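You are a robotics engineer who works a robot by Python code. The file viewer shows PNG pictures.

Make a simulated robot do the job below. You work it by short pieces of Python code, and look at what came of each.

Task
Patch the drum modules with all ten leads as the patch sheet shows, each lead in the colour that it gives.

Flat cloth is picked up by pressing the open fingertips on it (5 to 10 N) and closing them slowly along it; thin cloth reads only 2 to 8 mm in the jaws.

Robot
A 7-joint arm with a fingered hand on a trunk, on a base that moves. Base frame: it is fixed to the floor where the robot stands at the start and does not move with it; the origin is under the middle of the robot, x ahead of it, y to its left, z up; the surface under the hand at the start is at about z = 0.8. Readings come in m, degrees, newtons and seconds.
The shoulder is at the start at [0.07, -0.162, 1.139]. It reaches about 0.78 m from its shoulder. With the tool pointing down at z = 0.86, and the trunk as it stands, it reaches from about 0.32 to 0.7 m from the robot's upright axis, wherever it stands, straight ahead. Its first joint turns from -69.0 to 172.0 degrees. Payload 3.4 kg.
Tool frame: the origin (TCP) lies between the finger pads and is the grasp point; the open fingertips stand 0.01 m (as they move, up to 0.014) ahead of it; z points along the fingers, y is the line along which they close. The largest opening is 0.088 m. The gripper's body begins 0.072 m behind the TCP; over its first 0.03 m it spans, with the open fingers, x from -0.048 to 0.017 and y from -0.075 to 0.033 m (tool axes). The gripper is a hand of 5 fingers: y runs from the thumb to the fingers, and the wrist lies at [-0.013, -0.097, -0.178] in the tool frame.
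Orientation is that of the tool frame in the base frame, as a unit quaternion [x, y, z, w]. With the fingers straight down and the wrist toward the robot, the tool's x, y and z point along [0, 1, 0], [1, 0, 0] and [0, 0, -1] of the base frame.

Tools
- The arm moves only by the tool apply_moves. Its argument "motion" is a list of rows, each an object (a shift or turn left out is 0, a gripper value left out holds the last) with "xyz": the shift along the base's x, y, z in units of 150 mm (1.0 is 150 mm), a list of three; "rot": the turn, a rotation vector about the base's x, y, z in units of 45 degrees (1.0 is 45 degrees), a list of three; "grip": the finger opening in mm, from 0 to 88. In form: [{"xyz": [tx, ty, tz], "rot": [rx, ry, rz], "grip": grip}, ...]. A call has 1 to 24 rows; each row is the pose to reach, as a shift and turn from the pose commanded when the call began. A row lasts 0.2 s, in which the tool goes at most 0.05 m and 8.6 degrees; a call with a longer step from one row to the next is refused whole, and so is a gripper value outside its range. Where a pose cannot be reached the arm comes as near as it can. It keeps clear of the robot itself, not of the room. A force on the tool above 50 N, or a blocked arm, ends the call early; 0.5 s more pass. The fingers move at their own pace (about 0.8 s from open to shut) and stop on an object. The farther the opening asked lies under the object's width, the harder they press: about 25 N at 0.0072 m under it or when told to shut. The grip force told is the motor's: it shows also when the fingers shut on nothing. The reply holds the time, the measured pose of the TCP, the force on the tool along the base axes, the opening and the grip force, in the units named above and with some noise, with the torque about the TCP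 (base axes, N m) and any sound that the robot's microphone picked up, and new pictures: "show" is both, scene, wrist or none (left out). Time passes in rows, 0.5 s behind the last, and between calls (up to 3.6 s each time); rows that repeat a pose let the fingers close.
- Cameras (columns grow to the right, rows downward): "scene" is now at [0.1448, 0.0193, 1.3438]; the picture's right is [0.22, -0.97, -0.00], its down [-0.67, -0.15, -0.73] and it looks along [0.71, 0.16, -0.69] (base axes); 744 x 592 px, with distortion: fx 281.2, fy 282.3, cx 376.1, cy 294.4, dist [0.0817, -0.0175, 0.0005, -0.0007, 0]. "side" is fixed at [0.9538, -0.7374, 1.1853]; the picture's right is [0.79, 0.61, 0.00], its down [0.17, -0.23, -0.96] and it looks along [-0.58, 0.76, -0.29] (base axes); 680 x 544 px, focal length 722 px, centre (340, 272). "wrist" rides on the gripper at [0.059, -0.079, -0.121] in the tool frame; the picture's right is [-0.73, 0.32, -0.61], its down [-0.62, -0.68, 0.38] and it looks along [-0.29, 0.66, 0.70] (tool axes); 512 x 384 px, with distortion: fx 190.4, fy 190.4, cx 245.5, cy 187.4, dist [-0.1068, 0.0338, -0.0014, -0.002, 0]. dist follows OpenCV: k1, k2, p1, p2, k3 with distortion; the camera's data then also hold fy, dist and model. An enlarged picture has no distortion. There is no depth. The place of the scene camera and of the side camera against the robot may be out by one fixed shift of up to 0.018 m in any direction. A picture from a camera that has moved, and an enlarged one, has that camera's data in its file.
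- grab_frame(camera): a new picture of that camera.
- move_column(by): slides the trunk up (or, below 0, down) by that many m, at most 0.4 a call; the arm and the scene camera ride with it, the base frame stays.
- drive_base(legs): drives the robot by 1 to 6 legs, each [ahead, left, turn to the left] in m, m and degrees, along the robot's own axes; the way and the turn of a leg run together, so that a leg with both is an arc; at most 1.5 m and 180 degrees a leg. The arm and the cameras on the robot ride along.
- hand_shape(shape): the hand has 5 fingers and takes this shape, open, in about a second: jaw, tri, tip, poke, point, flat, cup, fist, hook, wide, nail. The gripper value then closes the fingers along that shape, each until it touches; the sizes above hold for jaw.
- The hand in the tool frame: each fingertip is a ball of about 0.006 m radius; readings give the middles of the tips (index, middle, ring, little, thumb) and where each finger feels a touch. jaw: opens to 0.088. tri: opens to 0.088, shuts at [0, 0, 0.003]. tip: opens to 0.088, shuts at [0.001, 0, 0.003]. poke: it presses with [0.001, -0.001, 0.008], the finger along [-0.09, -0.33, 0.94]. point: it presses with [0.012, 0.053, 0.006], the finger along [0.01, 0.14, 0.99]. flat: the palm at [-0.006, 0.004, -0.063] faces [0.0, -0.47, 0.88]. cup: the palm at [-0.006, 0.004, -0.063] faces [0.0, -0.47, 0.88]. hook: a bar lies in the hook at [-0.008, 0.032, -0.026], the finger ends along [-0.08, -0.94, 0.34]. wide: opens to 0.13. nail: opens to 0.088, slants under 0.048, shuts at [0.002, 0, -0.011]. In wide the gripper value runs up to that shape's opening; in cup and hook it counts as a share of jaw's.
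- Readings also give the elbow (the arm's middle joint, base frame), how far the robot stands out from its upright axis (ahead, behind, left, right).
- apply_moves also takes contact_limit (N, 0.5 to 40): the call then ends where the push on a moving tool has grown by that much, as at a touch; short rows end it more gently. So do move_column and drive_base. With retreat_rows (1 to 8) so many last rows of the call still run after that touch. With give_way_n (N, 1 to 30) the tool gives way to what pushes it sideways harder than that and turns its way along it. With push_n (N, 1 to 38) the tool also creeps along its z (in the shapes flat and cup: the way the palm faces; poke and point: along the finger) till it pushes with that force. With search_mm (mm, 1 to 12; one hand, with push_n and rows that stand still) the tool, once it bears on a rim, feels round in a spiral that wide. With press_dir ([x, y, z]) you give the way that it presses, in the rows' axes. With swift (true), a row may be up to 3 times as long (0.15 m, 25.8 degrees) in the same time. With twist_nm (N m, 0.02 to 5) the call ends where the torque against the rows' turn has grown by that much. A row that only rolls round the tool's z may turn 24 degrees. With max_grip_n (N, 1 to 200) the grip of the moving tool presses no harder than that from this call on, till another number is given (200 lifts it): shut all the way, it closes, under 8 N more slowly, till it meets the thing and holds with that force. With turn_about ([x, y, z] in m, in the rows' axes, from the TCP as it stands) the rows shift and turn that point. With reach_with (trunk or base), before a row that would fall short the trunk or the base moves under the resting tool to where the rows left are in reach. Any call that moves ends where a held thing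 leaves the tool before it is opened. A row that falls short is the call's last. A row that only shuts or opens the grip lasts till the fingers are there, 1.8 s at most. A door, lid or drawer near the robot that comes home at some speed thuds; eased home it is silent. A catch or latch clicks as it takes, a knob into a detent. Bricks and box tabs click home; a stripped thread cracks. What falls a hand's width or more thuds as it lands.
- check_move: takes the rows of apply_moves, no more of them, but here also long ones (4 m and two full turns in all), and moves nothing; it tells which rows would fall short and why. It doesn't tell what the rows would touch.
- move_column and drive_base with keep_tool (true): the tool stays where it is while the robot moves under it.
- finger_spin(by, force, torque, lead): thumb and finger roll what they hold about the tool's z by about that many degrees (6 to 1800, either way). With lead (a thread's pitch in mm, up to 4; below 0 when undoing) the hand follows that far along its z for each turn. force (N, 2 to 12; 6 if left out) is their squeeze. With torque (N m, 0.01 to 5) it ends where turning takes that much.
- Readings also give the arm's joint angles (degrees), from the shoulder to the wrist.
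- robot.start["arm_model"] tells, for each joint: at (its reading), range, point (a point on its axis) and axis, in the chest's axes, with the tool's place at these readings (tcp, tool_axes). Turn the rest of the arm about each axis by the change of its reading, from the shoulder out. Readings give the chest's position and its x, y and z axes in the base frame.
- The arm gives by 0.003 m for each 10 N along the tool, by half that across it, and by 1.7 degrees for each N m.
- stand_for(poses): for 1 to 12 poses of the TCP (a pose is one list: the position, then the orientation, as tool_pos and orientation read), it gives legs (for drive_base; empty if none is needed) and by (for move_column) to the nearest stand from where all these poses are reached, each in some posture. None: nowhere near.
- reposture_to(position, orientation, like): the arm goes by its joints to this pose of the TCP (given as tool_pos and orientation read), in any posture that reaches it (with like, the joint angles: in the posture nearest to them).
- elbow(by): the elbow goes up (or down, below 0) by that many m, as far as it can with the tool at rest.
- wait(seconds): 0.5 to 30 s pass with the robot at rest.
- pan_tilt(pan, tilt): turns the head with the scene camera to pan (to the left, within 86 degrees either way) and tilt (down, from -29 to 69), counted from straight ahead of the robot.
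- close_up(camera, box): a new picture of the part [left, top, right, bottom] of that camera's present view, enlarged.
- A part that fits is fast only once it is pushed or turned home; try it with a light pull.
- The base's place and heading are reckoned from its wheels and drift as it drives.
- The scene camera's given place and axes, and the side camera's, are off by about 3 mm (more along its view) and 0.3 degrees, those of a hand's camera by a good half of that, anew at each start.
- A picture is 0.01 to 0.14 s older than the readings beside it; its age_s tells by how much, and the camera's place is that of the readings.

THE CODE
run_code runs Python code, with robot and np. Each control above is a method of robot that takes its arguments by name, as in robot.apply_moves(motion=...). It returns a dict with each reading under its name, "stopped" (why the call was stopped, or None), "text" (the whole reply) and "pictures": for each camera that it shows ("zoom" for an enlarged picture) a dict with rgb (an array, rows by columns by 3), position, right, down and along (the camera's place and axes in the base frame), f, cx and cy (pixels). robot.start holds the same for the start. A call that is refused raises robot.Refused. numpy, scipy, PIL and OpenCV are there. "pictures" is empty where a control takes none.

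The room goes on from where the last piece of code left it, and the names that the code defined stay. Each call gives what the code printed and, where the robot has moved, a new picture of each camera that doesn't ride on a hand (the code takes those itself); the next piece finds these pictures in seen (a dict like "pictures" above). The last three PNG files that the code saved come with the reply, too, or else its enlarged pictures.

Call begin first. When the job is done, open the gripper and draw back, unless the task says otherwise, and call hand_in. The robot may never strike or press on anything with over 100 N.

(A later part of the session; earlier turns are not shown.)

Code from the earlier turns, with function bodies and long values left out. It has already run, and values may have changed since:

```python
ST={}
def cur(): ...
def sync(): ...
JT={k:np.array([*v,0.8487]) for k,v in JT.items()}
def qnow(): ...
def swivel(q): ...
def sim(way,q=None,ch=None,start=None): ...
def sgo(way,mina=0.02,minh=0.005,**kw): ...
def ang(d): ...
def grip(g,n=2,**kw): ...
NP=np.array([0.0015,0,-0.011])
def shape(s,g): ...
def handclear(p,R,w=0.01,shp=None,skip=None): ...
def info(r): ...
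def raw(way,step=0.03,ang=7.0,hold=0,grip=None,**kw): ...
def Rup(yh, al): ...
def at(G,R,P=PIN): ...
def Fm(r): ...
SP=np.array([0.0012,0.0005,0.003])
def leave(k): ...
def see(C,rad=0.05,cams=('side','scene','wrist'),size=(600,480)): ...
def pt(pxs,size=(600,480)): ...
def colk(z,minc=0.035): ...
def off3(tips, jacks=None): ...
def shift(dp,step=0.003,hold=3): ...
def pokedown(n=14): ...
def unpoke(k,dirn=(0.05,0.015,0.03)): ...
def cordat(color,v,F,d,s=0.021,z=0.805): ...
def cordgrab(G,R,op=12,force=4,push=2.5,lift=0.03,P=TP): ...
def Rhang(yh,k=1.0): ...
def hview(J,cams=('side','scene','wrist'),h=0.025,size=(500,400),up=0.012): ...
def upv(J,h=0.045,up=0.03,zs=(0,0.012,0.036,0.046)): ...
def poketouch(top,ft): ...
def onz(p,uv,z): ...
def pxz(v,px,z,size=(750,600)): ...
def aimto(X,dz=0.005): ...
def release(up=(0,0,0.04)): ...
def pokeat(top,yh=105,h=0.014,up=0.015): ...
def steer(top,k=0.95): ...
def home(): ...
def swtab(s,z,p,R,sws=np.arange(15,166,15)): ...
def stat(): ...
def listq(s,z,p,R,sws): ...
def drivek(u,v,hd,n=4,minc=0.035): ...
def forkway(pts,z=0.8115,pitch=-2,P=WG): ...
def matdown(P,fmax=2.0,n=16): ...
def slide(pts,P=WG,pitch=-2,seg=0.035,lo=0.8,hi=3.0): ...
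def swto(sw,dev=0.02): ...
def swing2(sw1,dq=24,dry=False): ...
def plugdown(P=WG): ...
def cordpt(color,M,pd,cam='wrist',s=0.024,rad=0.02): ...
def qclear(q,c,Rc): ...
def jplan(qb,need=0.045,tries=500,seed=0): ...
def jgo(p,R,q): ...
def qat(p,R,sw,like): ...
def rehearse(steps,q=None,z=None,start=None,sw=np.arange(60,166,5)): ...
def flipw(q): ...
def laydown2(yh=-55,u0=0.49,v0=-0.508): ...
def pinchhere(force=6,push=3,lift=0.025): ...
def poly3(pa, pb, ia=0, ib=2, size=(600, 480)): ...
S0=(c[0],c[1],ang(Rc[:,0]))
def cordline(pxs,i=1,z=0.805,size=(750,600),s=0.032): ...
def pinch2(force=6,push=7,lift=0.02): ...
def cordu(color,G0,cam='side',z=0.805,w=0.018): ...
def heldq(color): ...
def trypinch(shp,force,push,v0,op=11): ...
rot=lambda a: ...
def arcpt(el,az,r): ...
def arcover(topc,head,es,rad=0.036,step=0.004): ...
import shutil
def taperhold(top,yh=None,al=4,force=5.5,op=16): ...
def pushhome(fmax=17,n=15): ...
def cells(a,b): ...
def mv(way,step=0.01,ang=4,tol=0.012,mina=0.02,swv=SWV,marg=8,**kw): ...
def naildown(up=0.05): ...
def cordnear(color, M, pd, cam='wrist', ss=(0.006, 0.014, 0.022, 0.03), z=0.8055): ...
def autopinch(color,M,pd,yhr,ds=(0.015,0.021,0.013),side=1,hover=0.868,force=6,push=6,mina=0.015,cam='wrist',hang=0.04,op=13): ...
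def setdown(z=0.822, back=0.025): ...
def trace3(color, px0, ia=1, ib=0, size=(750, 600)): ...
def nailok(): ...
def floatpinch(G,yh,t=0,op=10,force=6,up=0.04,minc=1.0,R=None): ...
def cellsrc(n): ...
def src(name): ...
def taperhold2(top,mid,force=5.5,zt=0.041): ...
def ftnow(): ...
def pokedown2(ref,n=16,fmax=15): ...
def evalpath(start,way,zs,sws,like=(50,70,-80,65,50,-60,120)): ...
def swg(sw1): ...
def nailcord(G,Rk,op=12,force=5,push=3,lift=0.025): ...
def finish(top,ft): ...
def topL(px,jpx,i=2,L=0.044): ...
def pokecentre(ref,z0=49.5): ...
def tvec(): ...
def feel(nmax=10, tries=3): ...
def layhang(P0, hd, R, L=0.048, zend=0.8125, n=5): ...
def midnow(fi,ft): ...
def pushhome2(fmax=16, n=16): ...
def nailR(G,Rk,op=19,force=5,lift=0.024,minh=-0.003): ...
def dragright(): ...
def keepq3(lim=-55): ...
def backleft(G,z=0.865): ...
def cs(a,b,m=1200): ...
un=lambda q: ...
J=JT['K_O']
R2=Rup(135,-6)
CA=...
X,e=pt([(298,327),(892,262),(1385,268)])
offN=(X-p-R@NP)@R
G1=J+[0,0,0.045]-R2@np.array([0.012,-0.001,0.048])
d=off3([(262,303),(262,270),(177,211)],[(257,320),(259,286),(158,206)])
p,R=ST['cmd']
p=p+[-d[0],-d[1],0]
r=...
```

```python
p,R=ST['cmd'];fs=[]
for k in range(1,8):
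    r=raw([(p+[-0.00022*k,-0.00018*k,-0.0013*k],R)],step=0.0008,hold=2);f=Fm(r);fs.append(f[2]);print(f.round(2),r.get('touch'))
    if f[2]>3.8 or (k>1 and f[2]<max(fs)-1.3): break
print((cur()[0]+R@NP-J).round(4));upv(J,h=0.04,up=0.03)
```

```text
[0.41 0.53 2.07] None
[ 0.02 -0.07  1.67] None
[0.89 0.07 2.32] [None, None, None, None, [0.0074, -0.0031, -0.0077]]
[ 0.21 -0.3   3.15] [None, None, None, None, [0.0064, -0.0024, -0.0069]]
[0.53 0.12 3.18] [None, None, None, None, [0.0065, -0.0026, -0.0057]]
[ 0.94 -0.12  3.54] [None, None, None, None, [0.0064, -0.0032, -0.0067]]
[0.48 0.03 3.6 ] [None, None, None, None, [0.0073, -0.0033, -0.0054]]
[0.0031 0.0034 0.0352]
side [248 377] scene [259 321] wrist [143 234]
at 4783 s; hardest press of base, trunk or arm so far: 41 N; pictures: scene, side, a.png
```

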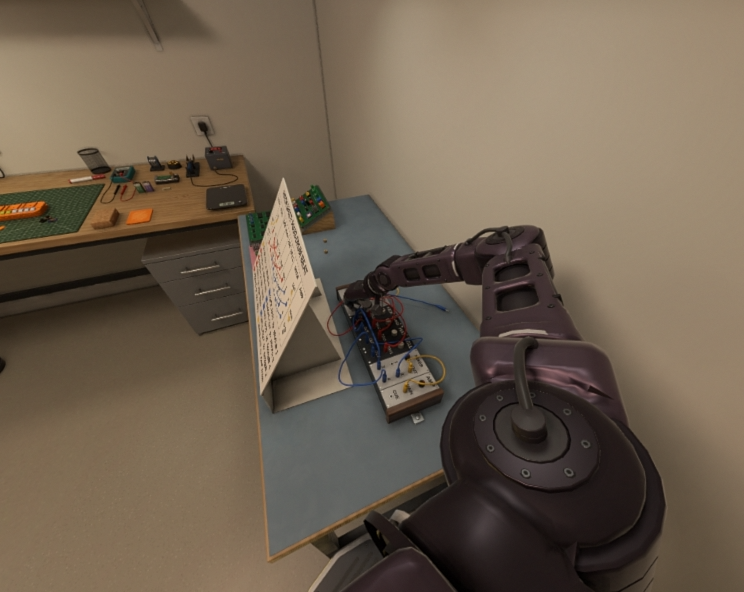

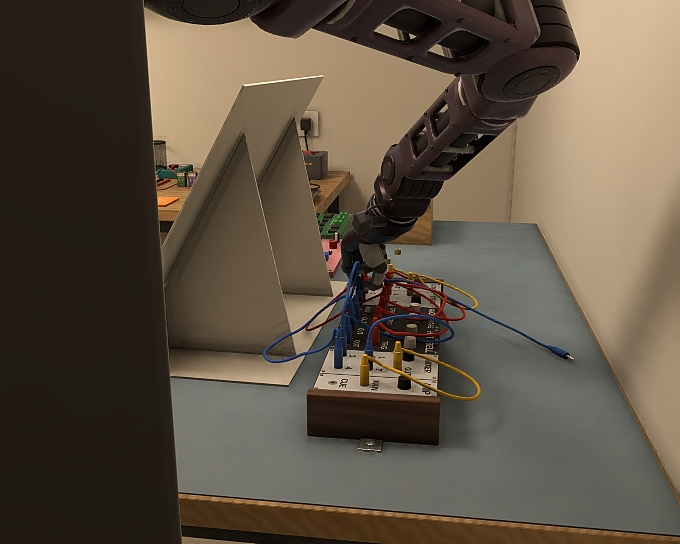

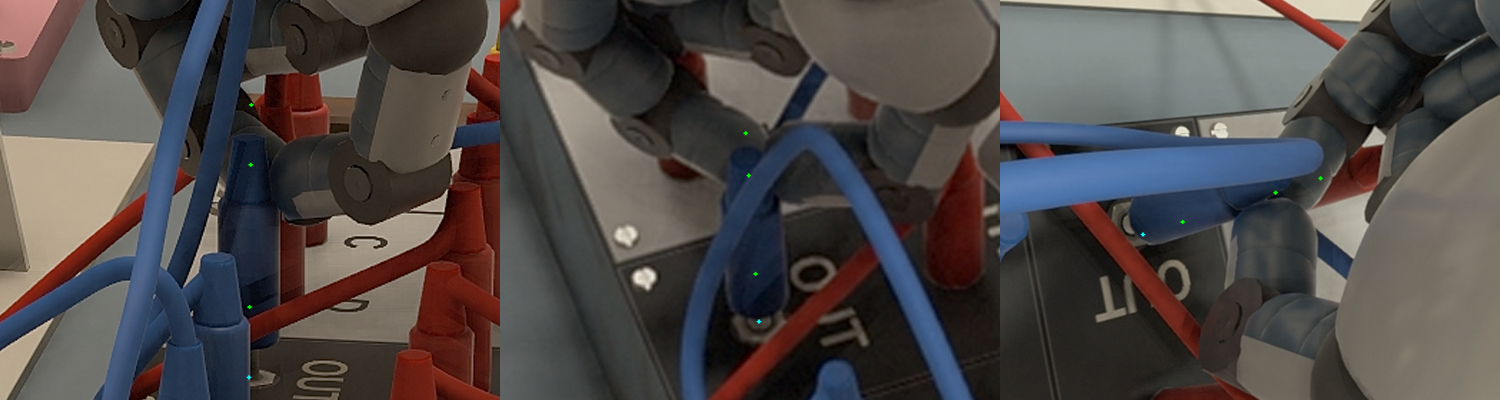

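```python
shift([0.002,0.0015,0.008],step=0.0012,hold=1)
for w in (3.2,6.4,10,13): r=grip(w,1)
info(r);upv(J,h=0.045,up=0.03)
```

```text
w 0.0114 g 0.0 F [-0.5  0.3  1. ] tips [[2.8, 11.8, -10.0], [1.8, -12.6, -11.5]] touch [None, None]  
side [249 357] scene [258 307] wrist [158 231]
at 4789 s; hardest press of base, trunk or arm so far: 41 N; pictures: scene, side, a.png
```

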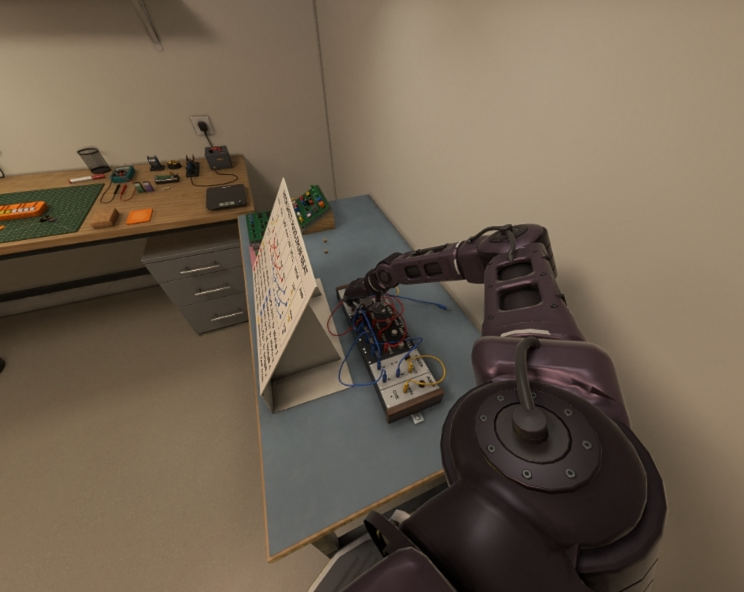

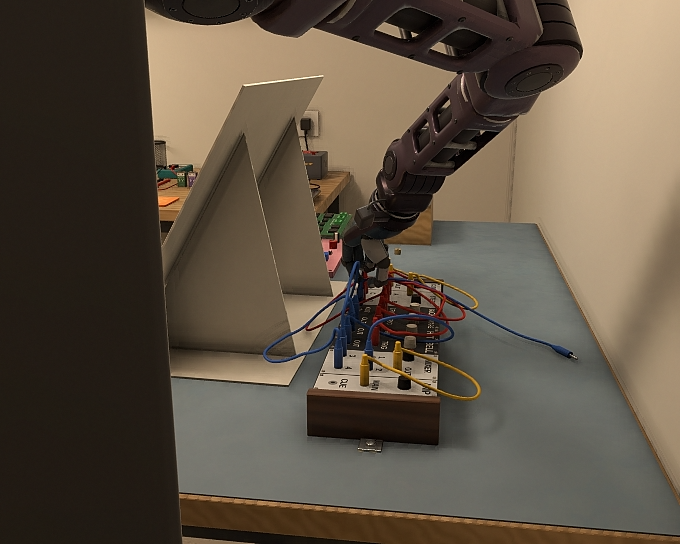

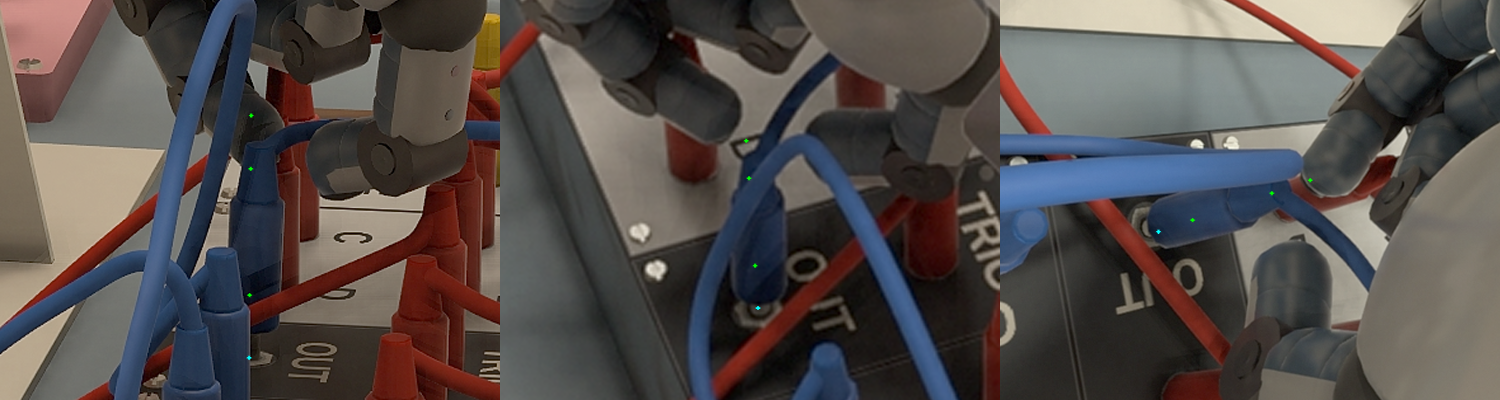

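```python
p,R=ST['cmd'];r=raw([(p+[0,0,0.013],R)],step=0.002,hold=0,contact_limit=2.5);info(r);r=shift([0.002,0.004,0.04],step=0.006,hold=1);info(r)
shape('tri',15);R_=Rup(138,0);print(handclear(*at(J+[0,0,0.026],R_,SP),0.015,'tri'))
mv([at(J+[0,0.004,0.092],R_,SP),at(J+[0,-0.001,0.058],R_,SP)],step=0.005,hold=3,contact_limit=3,swv=np.arange(70,120,5));stat();info(ST['r']);upv(J,h=0.042,up=0.034,zs=(0,0.03,0.04))
```

```text
w 0.0115 g 0.0 F [ 0.1 -0.3 -0.2] tips [[2.8, 11.8, -10.0], [1.8, -12.6, -11.5]] touch [None, None]  
w 0.0115 g 0.0 F [0.1 0.2 0. ] tips [[2.8, 11.8, -10.0], [1.8, -12.6, -11.5]] touch [None, None]  
[(9.8, 'D', [-8, 24, -9]), (12.0, 'K_T', [0, -19, -8]), (20.7, 'case', [0, -14, 3])]
z 1.258 sw 108 clear [0.106 0.098] [65, 72, -93, 77, 110, -29, -34] [ 0.367 -0.174  0.907]
w 0.0150 g 0.1 F [-0.1  1.4  0.2] tips [[6.4, 14.2, 3.9], [-7.2, 14.2, 2.6], [0.3, -13.6, 3.5]] touch [None, None, None]  
side [248 391] scene [259 330] wrist [157 241]
at 4801 s; hardest press of base, trunk or arm so far: 41 N; pictures: scene, side, a.png
```

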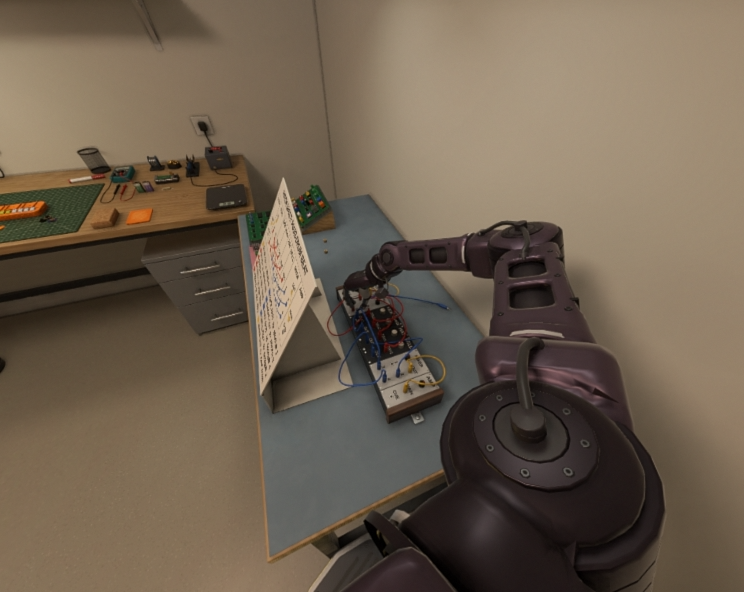

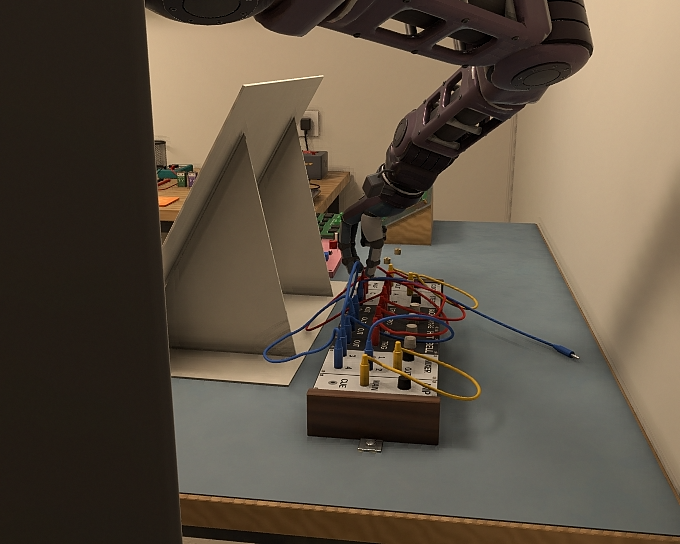

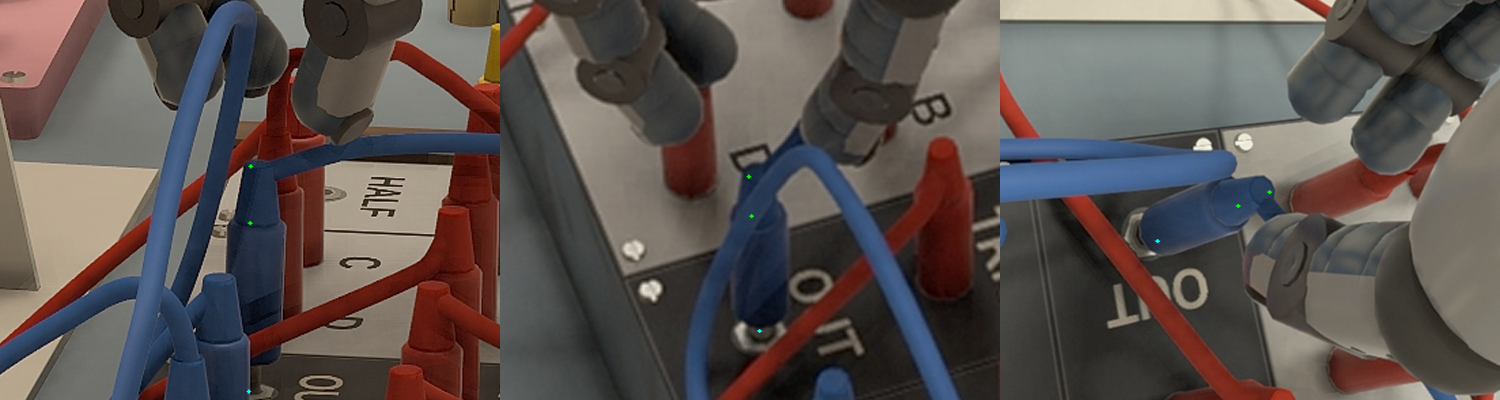

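```python
jk=[(253,392),(261,334),(145,231)]
top=off3([(261,163),(254,173),(261,188)],jk)
fi=off3([(188,78),(168,115),(320,88)],jk);ft=off3([(328,105),(335,130),(280,250)],jk)
mid=midnow(fi,ft);d=np.r_[top[:2]*0.85,top[2]-0.0062]-mid;print(d*1e3)
assert np.abs(d[:2]).max()<0.008 and -0.03<d[2]<-0.01
p,R=ST['cmd'];r=raw([(p+[d[0],d[1],0],R),(p+d,R)],step=0.002,hold=2,contact_limit=3,grip=16);info(r);upv(J,h=0.036,up=0.03,zs=(0,0.03,0.04));shutil.copy('a.png','b.png')
s=False
if not r['stopped']:
  r=grip(0,9,max_grip_n=4.2);info(r);t=r.get('touch') or [None]*5
  if t[4] is not None and (t[0] is not None or t[1] is not None):
    r=shift([-top[0]*0.85,-top[1]*0.85,0.0003],step=0.0012,hold=2);info(r)
    s=pushhome2();print(s)
upv(J,h=0.035,up=0.022,zs=(0,0.024,0.034))
```

```text
tip - jack [ 1.   0.4 40.6] [0.  0.2 0.3]
tip - jack [-11.7   6.9  53.2] [0.6 0.4 0.2]
tip - jack [12.7 -7.6 53.9] [0.3 0.7 0.7]
err [ 0.7  2.2 -0.6]
[ -2.2513  -0.9853 -19.8323]
w 0.0150 g 0.1 F [ 0.1 -0.6  0.1] tips [[6.4, 14.2, 3.9], [-7.2, 14.2, 2.6], [0.3, -13.6, 3.5]] touch [None, None, None]  
side [248 397] scene [259 335] wrist [146 242] 
w 0.0000 g 3.6 F [-0.1 -0.3  0.7] tips [[8.3, 2.5, 3.6], [-7.9, 4.1, 3.5], [-0.3, -6.8, 3.2]] touch [[4.9, 1.9, 5.0], [-3.4, 2.1, 7.8], [0.7, -2.9, 4.0]]  
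w 0.0000 g 3.5 F [-0.1 -0.1  0.2] tips [[8.3, 2.5, 3.6], [-7.9, 4.1, 3.5], [-0.3, -6.8, 3.2]] touch [[5.1, 2.7, 3.5], [-3.3, 2.0, 9.3], [1.0, -2.2, 4.3]]  
h 36.6 F [0.9 0.2 2.8]  | h 36.3 F [ 1.4 -0.5  5.1]  | h 35.2 F [ 0.9 -0.1  6.9]  | h 33.4 F [0.6 0.1 9.2]  | h 33.2 F [ 0.8 -0.  10.2]  | h 31.1 F [ 0.2 -0.8  8.4]  | h 28.2 F [ 0.9 -1.2  9.7] snap | 
w 0.0000 g 4.0 F [ 1.7 -0.6 10.9] tips [[7.3, 2.2, 3.1], [-7.5, 3.6, 2.9], [-0.3, -6.8, 3.2]] touch [[5.1, 1.8, 5.1], [-3.9, 1.6, 8.1], [0.8, -2.6, 4.6]]  
True
side [249 348] scene [257 302] wrist [169 235]
at 4813 s; hardest press of base, trunk or arm so far: 41 N; pictures: scene, side, b.png, a.png
```

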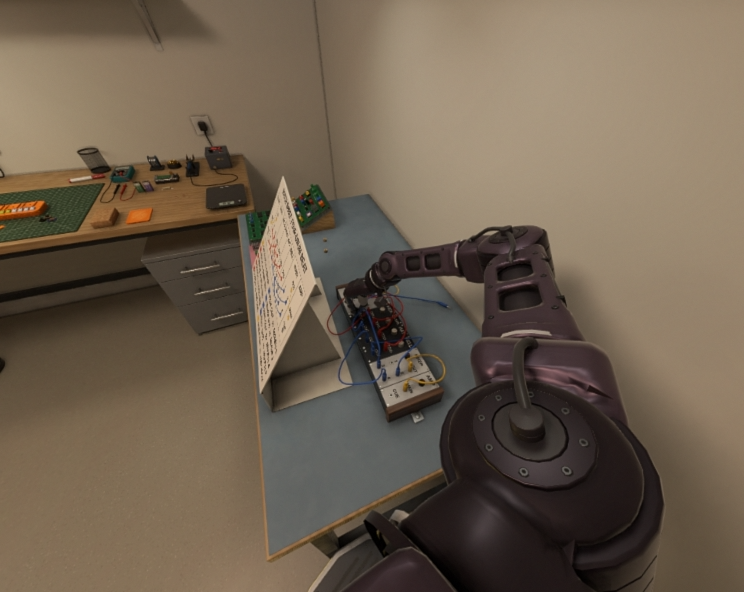

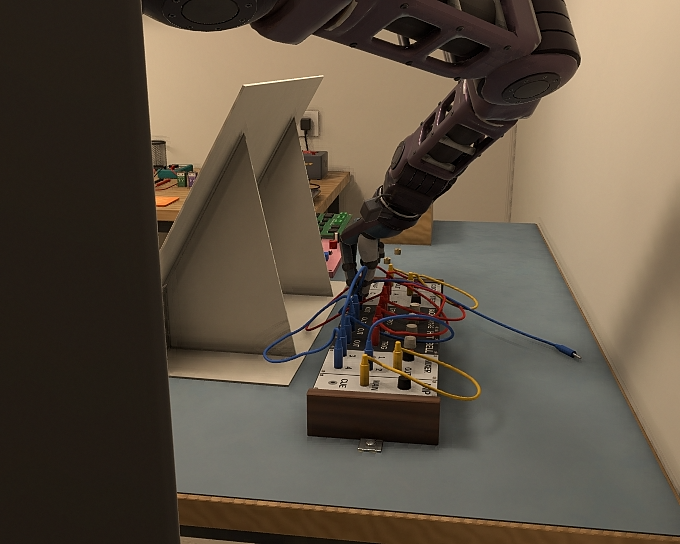

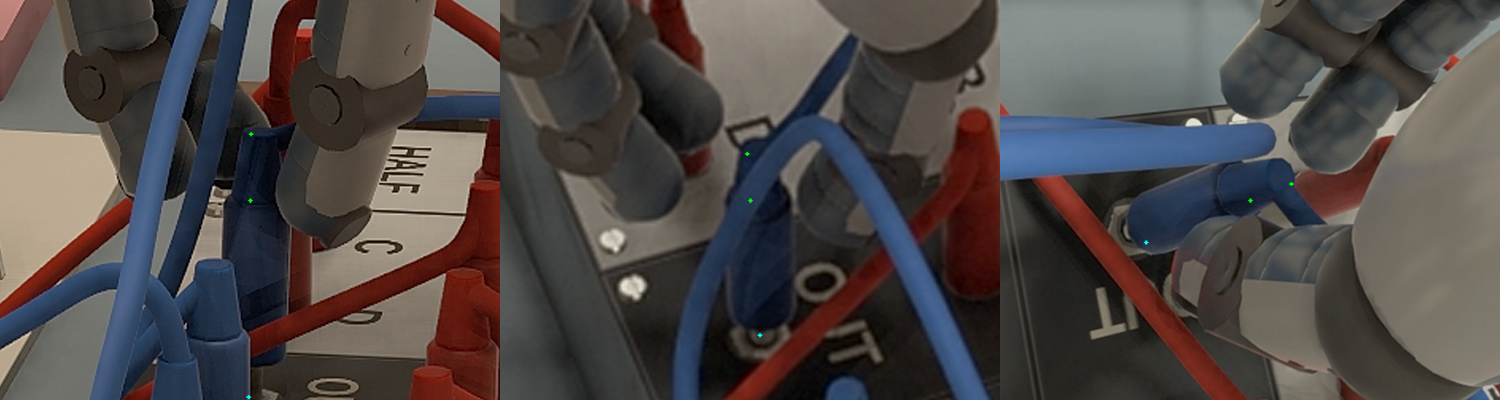

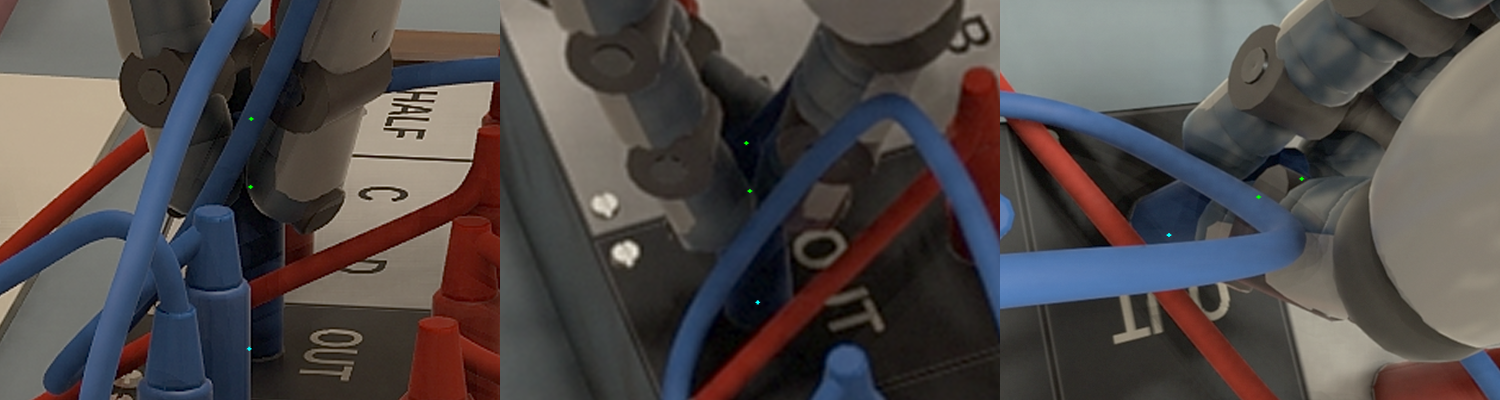

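```python
sync();shift([0,0,0.004],hold=0);leave('K_O');r=shift([0.002,0.004,0.05],step=0.008,hold=1);info(r)
shape('nail',12);hview(J,h=0.06,up=0.02);shutil.copy('a.png','b.png')
J=JT['M1']
W=[at([0.42,-0.16,0.99],Rup(112,0),NP),at([0.49,-0.17,0.985],Rup(85,0),NP),at([0.57,-0.185,0.95],Rup(58,0),NP),at([0.605,-0.185,0.90],Rup(50,0),NP),at([0.615,-0.185,0.865],Rup(50,-3),NP)]
print(sim(W))
mv(W,step=0.012,swv=np.arange(95,135,5),hold=2);stat()
see([0.63,-0.19,0.807],0.045)
```

```text
w 0.0166 g 0.1 F [ 1.   0.5 -0.6] tips [[7.0, 12.9, 2.4], [-6.5, 14.2, 2.6], [-0.6, -13.8, 2.2]] touch [None, None, None]  
w 0.0166 g 0.1 F [ 0.4 -0.1 -0. ] tips [[7.0, 12.9, 2.4], [-6.5, 14.2, 2.6], [-0.6, -13.8, 2.2]] touch [None, None, None]  
w 0.0166 g 0.1 F [0.5 0.8 0.3] tips [[7.0, 12.9, 2.4], [-6.5, 14.2, 2.6], [-0.6, -13.8, 2.2]] touch [None, None, None]  
side [249 279] scene [254 254] wrist [218 214] 
{'q': array([  64.,   76., -109.,   64.,   52.,  -36.,   88.]), 'arm': 0.055, 'hand': 0.04, 'marg': 34, 'err': 0.0, 'jump': 10, 'sw': 128}
z 1.255 sw 128 clear [0.09  0.041] [64, 76, -110, 64, 53, -36, 88] [ 0.615 -0.185  0.853]
at 4831 s; hardest press of base, trunk or arm so far: 41 N; pictures: scene, side, b.png, a.png
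```

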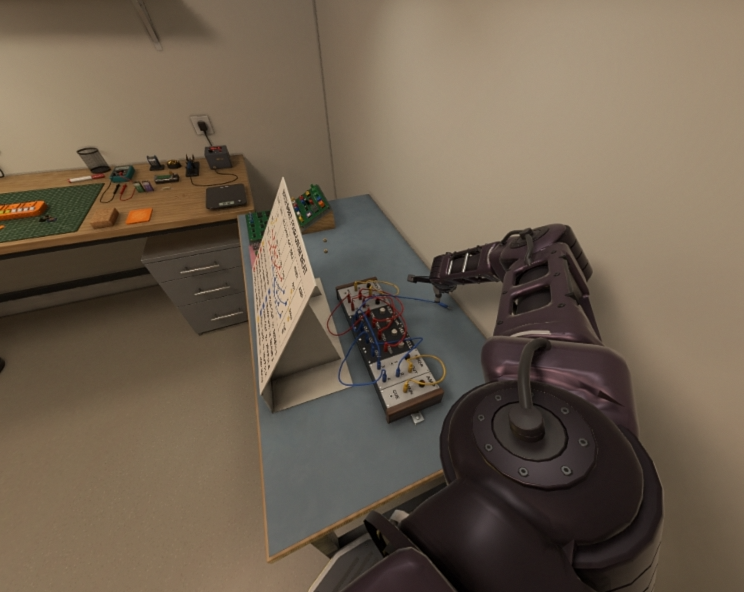

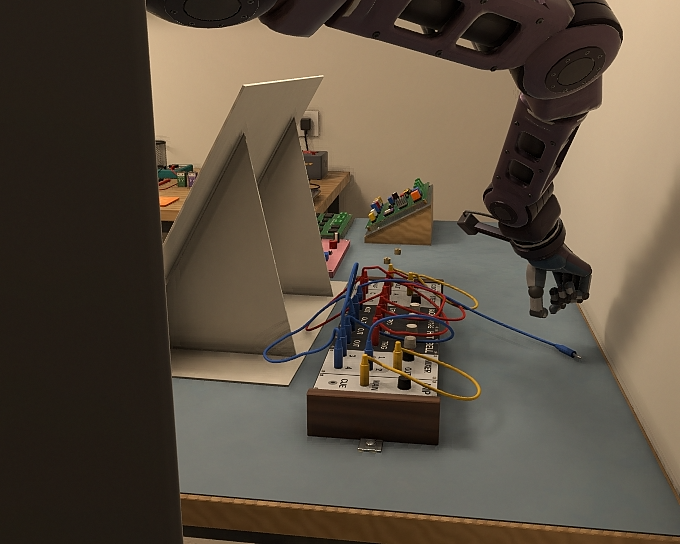

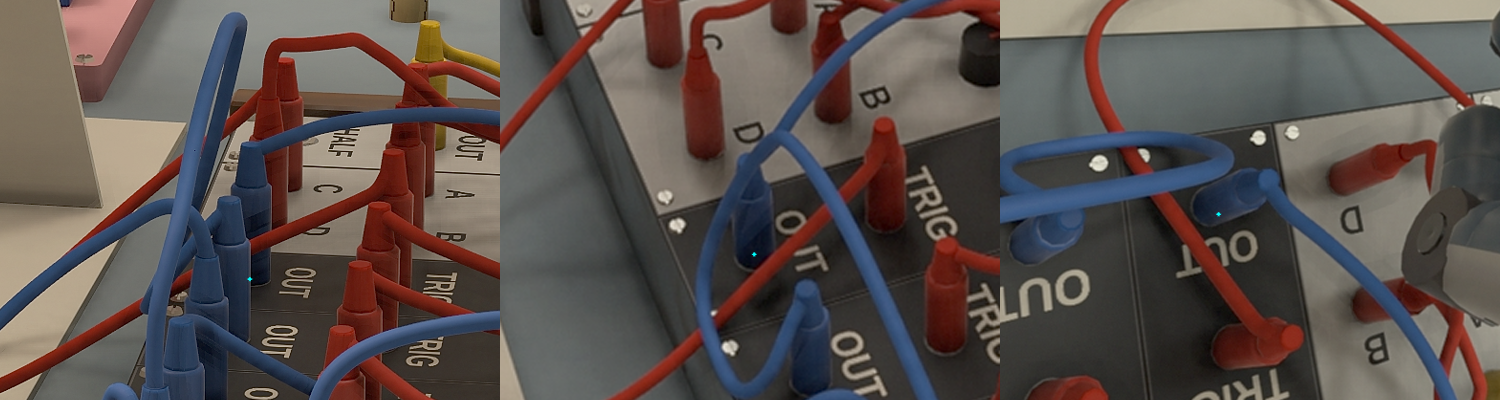

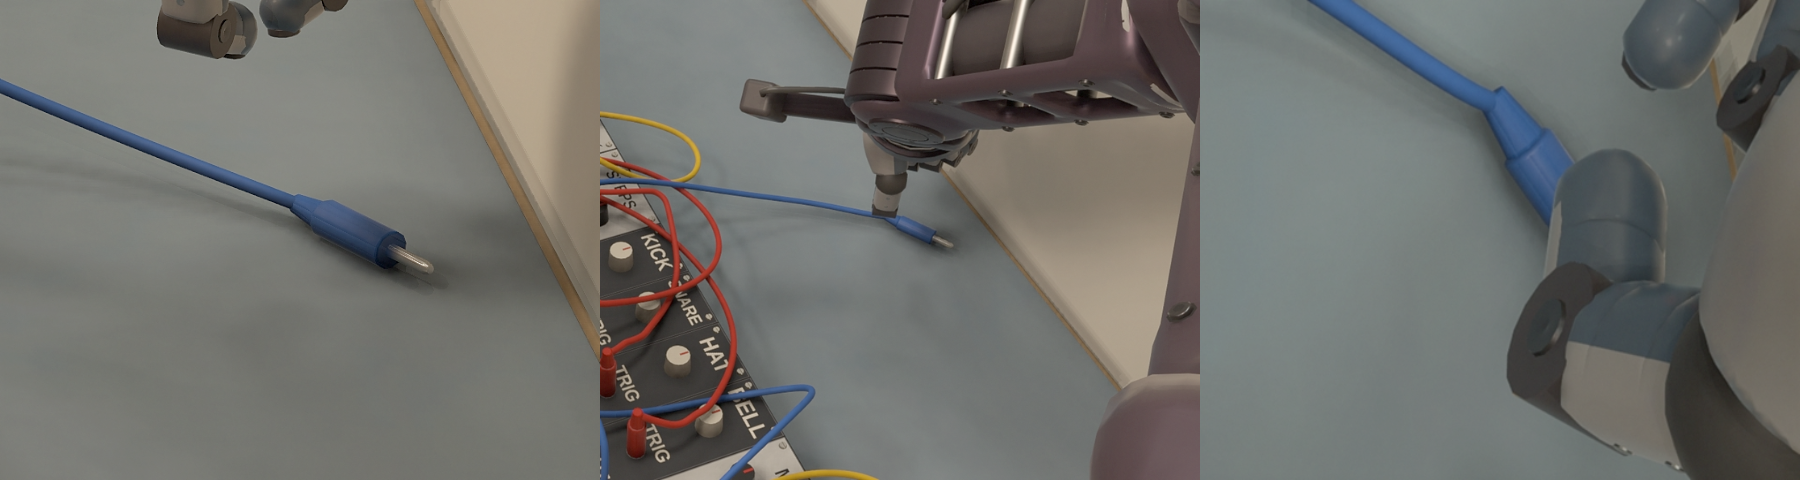

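```python
Tq,e=pt([(296,205),(890,219),(1495,100)]);K1,e2=pt([(222,174),None,(1430,72)]);v=ST['vs'][2]
Tq=pxz(v,(295,100),Tq[2],(600,480));K1=pxz(v,(215,63),Tq[2]+0.002,(600,480));dv=(K1-Tq)*[1,1,0];dv/=np.linalg.norm(dv);print(Tq,e,ang(dv))
G=Tq+0.009*dv
for z in (1.19,1.22,1.25): print(z,swtab(S0,z,*at([G[0],G[1],0.803],Rup(52,-5),NP),[100,110,120,130]))
for z in (1.34,1.38,1.42,1.45):
  for yh,al in ((20,0),(40,0),(60,0),(80,0)):
    R_=Rup(yh,al);G_=J+[0,0,-0.018]-R_@np.array([-0.0098,0.0037,0.053])
    print(z,yh,al,swtab(S0,z,*at(G_,R_,NP),[75,90,105,120,135,150]),'|',swtab(S0,z,*at(G_+[0.02,0,0.085],R_,NP),[90,105,120,135,150]),handclear(*at(G_,R_,NP),0.0,'nail')[:3] if z==1.34 else '')
```

```text
[ 0.6313 -0.1694  0.8083] [0.6 1.4 1. ] 159.08305052347487
1.19  95/36  96/39  99/42 100/34
1.22 101/34 101/34 101/34 101/34
1.25 104/23 104/23 104/23 104/23
1.34 20 0   --     --     --    71/ 0  64/ 7   --   |   --     --     --     --     --   [(-5.3, 'M3', [2, -27, -13]), (15.1, 'B_T', [3, 20, -11]), (17.9, 'M2', [-22, -2, -29])]
1.34 40 0   --     --     --    99/ 3  92/ 8   --   |   --     --     --     --     --   [(1.4, 'M3', [2, -27, -13]), (9.0, 'B_T', [3, 25, -15]), (11.2, 'M4', [2, -27, -13])]
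1.34 60 0 102/ 5  90/ 6  93/ 7 110/10 124/12   --   |   --    59/ 3  75/ 7   --     --   [(4.6, 'B_T', [3, 27, -17]), (4.7, 'M4', [2, -27, -13]), (9.4, 'M3', [1, -15, -12])]
1.34 80 0  92/21  75/22  71/23  82/23 107/21   --   |  45/15  40/19  51/19   --   114/ 0 [(5.2, 'M2', [2, -27, -13]), (6.4, 'B_T', [4, 30, -19]), (8.1, 'M4', [2, -27, -13])]
1.38 20 0   --     --     --    69/ 4  63/12   --   |   --     --     --    57/ 1   --   
1.38 40 0   --     --   103/ 2  97/ 6  91/12   --   |   --     --    94/ 1  88/ 1   --   
1.38 60 0 116/11 105/11 108/12 123/13 123/16   --   |  68/ 3  68/ 6  83/ 9 112/ 3   --   
1.38 80 0 107/27  90/27  86/27  96/26 118/26 148/ 4 |  55/20  49/22  58/24  82/ 7   --   
1.42 20 0   --     --    72/ 2  67/ 8  62/15  51/ 0 |   --     --    62/ 0  57/ 8   --   
1.42 40 0 109/ 4 106/ 5 101/ 7  96/11  90/12  79/ 1 |   --     --    93/ 4  87/ 9   --   
1.42 60 0 134/17 124/17 126/17 128/18 122/19 112/ 5 |  80/ 8  80/10  93/12 121/15   --   
1.42 80 0 123/34 108/33 104/32 112/30 133/29 147/12 |  68/25  61/26  69/26  90/26   --   
1.45 20 0  76/ 0  73/ 3  70/ 7  66/12  60/18  51/ 3 |   --     --    61/ 3  56/11   --   
1.45 40 0 107/ 9 103/10  99/12  94/15  89/12  79/ 4 |   --    96/ 2  92/ 6  87/12   --   
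1.45 60 0 138/22 136/21 132/21 127/22 121/22 112/ 9 |  91/12  90/13 103/14 122/17   --   
1.45 80 0 139/39 124/37 120/36 128/34 146/32 146/17 |  78/29  71/29  78/28  98/28 130/ 4
at 4831 s; hardest press of base, trunk or arm so far: 41 N; pictures: none, as the robot has not moved
```

```python
Rk=Rup(60,-5);swg(115);colk(1.235);stat()
G=Tq+0.0088*dv;print(G,handclear(*at([G[0],G[1],0.807],Rk,NP),0.012,'nail'),sim([at([G[0],G[1],0.84],Rk,NP),at([G[0],G[1],0.802],Rk,NP)]))
nailcord(G,Rk,op=12);a=heldq('b');print(a)
if a>100:
    p,R=ST['cmd'];X=p+R@NP;raw([at([X[0]-0.008,X[1]-0.004,0.868],R,NP)],step=0.006,hold=3)
stat();see(cur()[0]+Rk@NP+[0,0,-0.02],0.04)
```

```text
z 1.238 sw 113 clear [0.074 0.041] [36, 78, -69, 68, 47, -44, 80] [ 0.616 -0.186  0.855]
[ 0.6231 -0.1662  0.8083] [(-2.3, 'mat', [2, 10, -10]), (28.4, 'wall', [-40, 16, -68]), (65.8, 'case', [62, -86, -128])] {'q': array([ 36.,  64., -70.,  41.,  57., -28.,  56.]), 'arm': 0.078, 'hand': 0.033, 'marg': 39, 'err': 0.0, 'jump': 11, 'sw': 113}
touch [ 0.6231 -0.1645  0.8104] True
w 0.0120 g 0.1 F [ 0.3 -1.   1.5] tips [[1.9, 11.4, -10.9], [2.2, -13.5, -12.1]] touch [[5.1, 8.3, -4.4], None]  stopped in row 7: the force on the tool changed by as much as was asked; the commanded pose now lies on the row's line, as far along as the tool got
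w 0.0001 g 5.0 F [1.2 1.  2.7] tips [[3.1, 4.8, -10.2], [1.3, -7.3, -10.5]] touch [[5.7, 4.2, -4.2], None]  
w 0.0001 g 4.7 F [0.1 0.  0.7] tips [[3.1, 4.8, -10.2], [1.3, -7.3, -10.5]] touch [None, None]  
2401
z 1.238 sw 112 clear [0.079 0.041] [37, 77, -67, 63, 52, -38, 65] [ 0.618 -0.171  0.856]
at 4845 s; hardest press of base, trunk or arm so far: 41 N; pictures: scene, side, a.png
```

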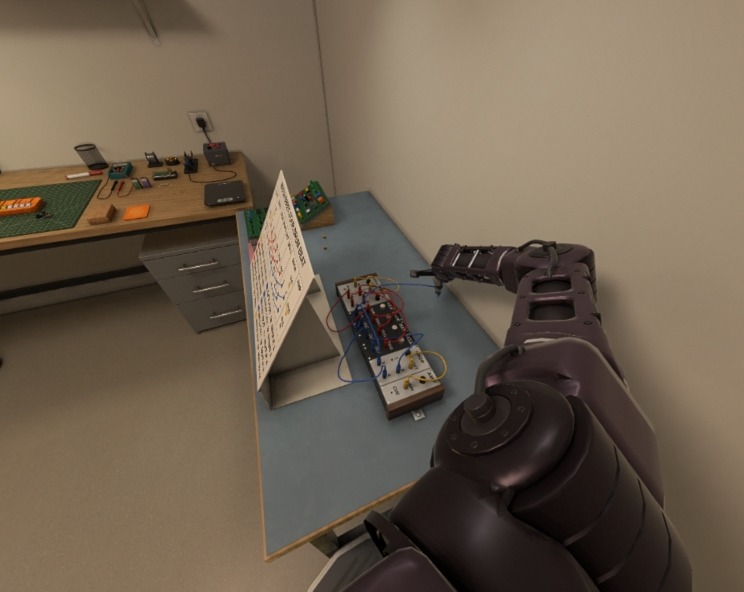

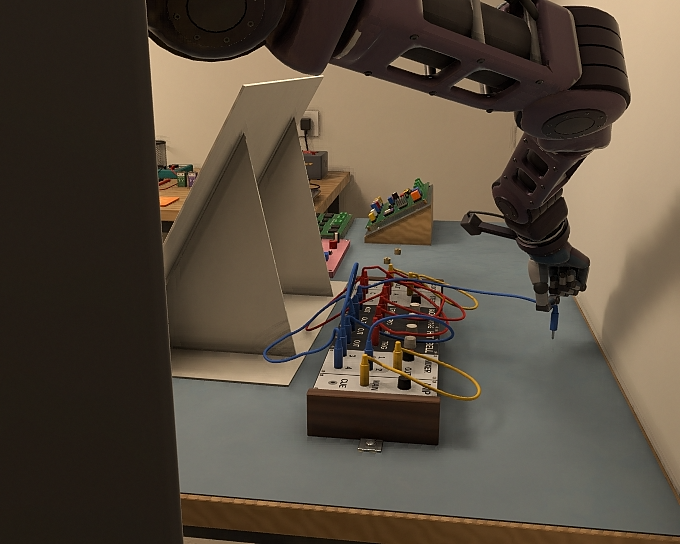

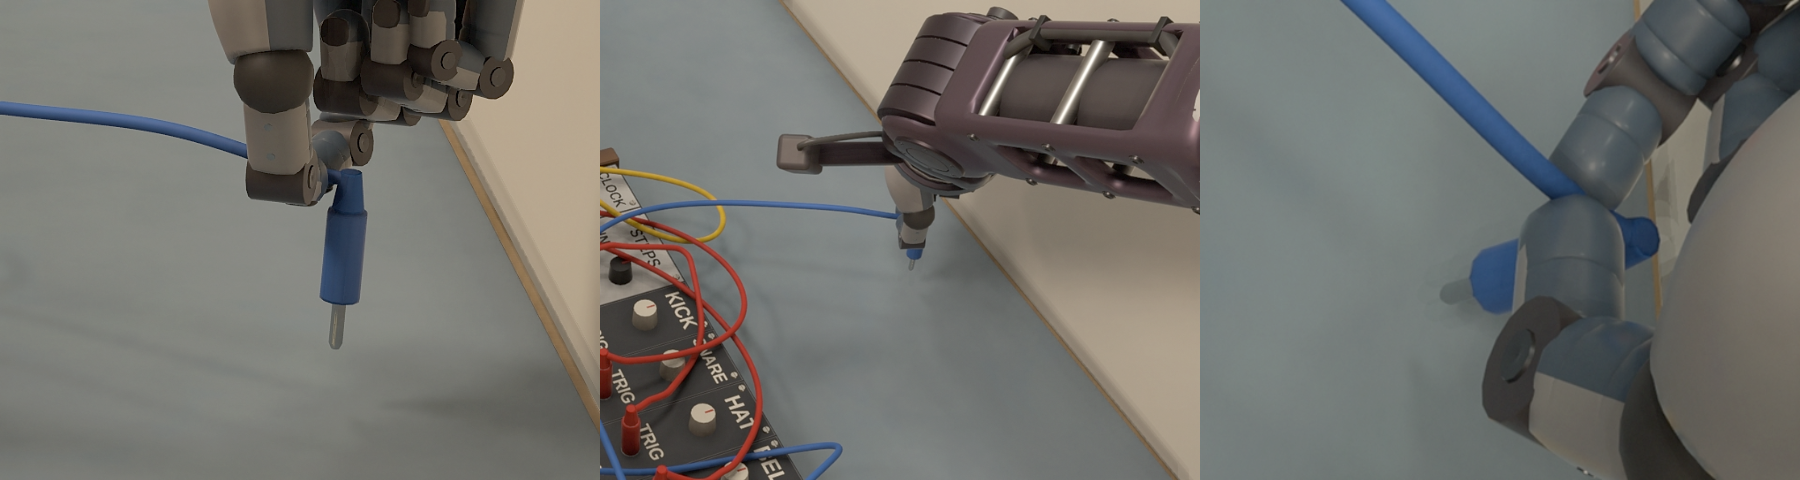

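```python
X,e=pt([(335,347),(910,270),(1442,295)]);p,R=cur();offN=(X-p-R@NP)@R;print(X,e,offN)
swg(124);stat()
R2=Rup(60,0);G1=J+[0,0,0.014]-R2@offN
S1=[at([0.585,-0.20,0.90],Rup(52,-2),NP)];S2=[at([0.555,-0.24,0.94],Rup(48,0),NP)];S3=[at([0.51,-0.29,0.96],Rup(50,0),NP)]
S4=[at([0.44,-0.325,0.965],Rup(56,0),NP),at([G1[0],G1[1],0.955],R2,NP)];S5=[at(G1,R2,NP),at(G1-[0,0,0.03],R2,NP)]
rehearse([1.27,S1,1.33,S2,1.39,S3,1.44,S4,S5],sw=np.arange(100,145,5))
```

```text
[ 0.6255 -0.1723  0.8192] [0.8 0.5 0.7] [-0.0057  0.0025  0.0481]
z 1.238 sw 122 clear [0.084 0.043] [60, 78, -98, 63, 56, -34, 71] [ 0.617 -0.171  0.857]
trunk 1.27 [ 48.  72. -89.  55.  56. -30.  68.] sw 122
  sim {'q': array([ 50.,  81., -87.,  77.,  44., -44.,  91.]), 'arm': 0.07, 'hand': 0.055, 'marg': 37, 'err': 0.0, 'jump': 13, 'sw': 119} 
  plan {'ok': True, 'cost': 0.8, 'arm': 0.071, 'hand': 0.055, 'self': 0.196, 'marg': 38, 'jump': 13, 'q0': array([ 48.,  77., -87.,  67.,  48., -37.,  81.]), 'q1': array([ 55.,  81., -93.,  77.,  44., -43.,  92.])}
trunk 1.33 [ 34.  73. -75.  66.  39. -39.  92.] sw 118
  sim {'q': array([ 32.,  83., -73.,  89.,  34., -50., 108.]), 'arm': 0.062, 'hand': 0.079, 'marg': 31, 'err': 0.0, 'jump': 9, 'sw': 120} 
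  plan {'ok': True, 'cost': 0.6, 'arm': 0.062, 'hand': 0.083, 'self': 0.197, 'marg': 31, 'jump': 13, 'q0': array([ 36.,  78., -77.,  79.,  36., -44., 101.]), 'q1': array([ 34.,  83., -75.,  89.,  34., -50., 108.])}
trunk 1.39 [ 25.  74. -69.  78.  28. -46. 110.] sw 120
  sim {'q': array([ 21.,  80., -70.,  99.,  21., -57., 121.]), 'arm': 0.064, 'hand': 0.113, 'marg': 24, 'err': 0.0, 'jump': 8, 'sw': 122} 
  plan {'ok': True, 'cost': 0.5, 'arm': 0.062, 'hand': 0.12, 'self': 0.196, 'marg': 24, 'jump': 11, 'q0': array([ 20.,  77., -66.,  89.,  24., -51., 115.]), 'q1': array([ 14.,  79., -62.,  99.,  21., -57., 119.])}
trunk 1.44 [ 20.  72. -72.  89.  17. -52. 123.] sw 123
  sim {'q': array([ 20.,  64., -74., 103.,   7., -69., 124.]), 'arm': 0.081, 'hand': 0.073, 'marg': 12, 'err': 0.0, 'jump': 5, 'sw': 109} 
  plan {'ok': True, 'cost': 0.9, 'arm': 0.082, 'hand': 0.073, 'self': 0.177, 'marg': 12, 'jump': 7, 'q0': array([ 19.,  71., -72.,  96.,  13., -58., 125.]), 'q1': array([ 14.,  63., -65., 103.,   6., -69., 120.])}
  sim {'q': array([ 18.,  54., -75.,  84.,   2., -60., 127.]), 'arm': 0.098, 'hand': 0.058, 'marg': 14, 'err': 0.0, 'jump': 5, 'sw': 109} 
  plan {'ok': True, 'cost': 0.5, 'arm': 0.113, 'hand': 0.058, 'self': 0.158, 'marg': 14, 'jump': 8, 'q0': array([ 20.,  61., -76.,  98.,   6., -67., 125.]), 'q1': array([ 19.,  54., -76.,  84.,   2., -60., 127.])}
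at 4847 s; hardest press of base, trunk or arm so far: 41 N; pictures: scene, side
```

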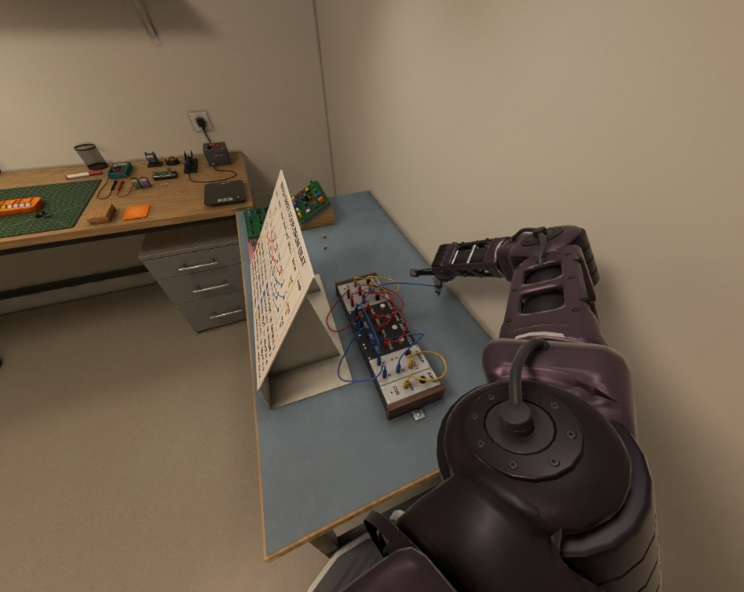

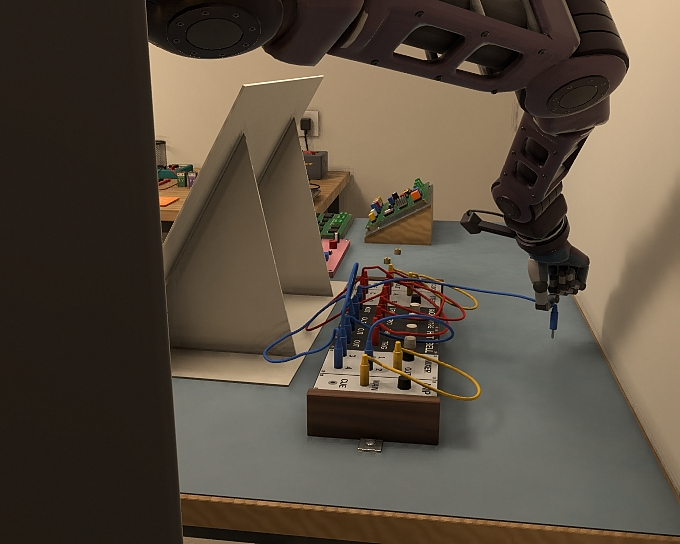

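```python
sw_=np.arange(110,145,5)
def keep(lo=119):
    if swivel(qnow())<lo: swg(lo+5)
colk(1.275);keep();mv(S1,swv=sw_,step=0.008);stat()
colk(1.34);keep();mv(S2,swv=sw_,step=0.008);stat();assert heldq('b')>100
colk(1.40);keep();mv(S3,swv=sw_,step=0.008);stat()
colk(1.44);keep();mv(S4,swv=sw_,step=0.008,hold=4);stat();print(heldq('b'))
hview(J,h=0.07,up=0.05)
```

```text
z 1.273 sw 121 clear [0.07  0.069] [57, 81, -96, 78, 44, -43, 93] [ 0.587 -0.201  0.889]
z 1.334 sw 124 clear [0.063 0.097] [52, 83, -96, 90, 33, -49, 112] [ 0.557 -0.243  0.929]
z 1.393 sw 128 clear [0.07 0.14] [45, 80, -98, 99, 21, -55, 128] [ 0.513 -0.292  0.95 ]
z 1.444 sw 122 clear [0.094 0.074] [41, 65, -101, 103, 10, -67, 136] [ 0.397 -0.336  0.945]
9822
side [248 365] scene [244 280] wrist [176 230]
at 4864 s; hardest press of base, trunk or arm so far: 41 N; pictures: scene, side, a.png
```

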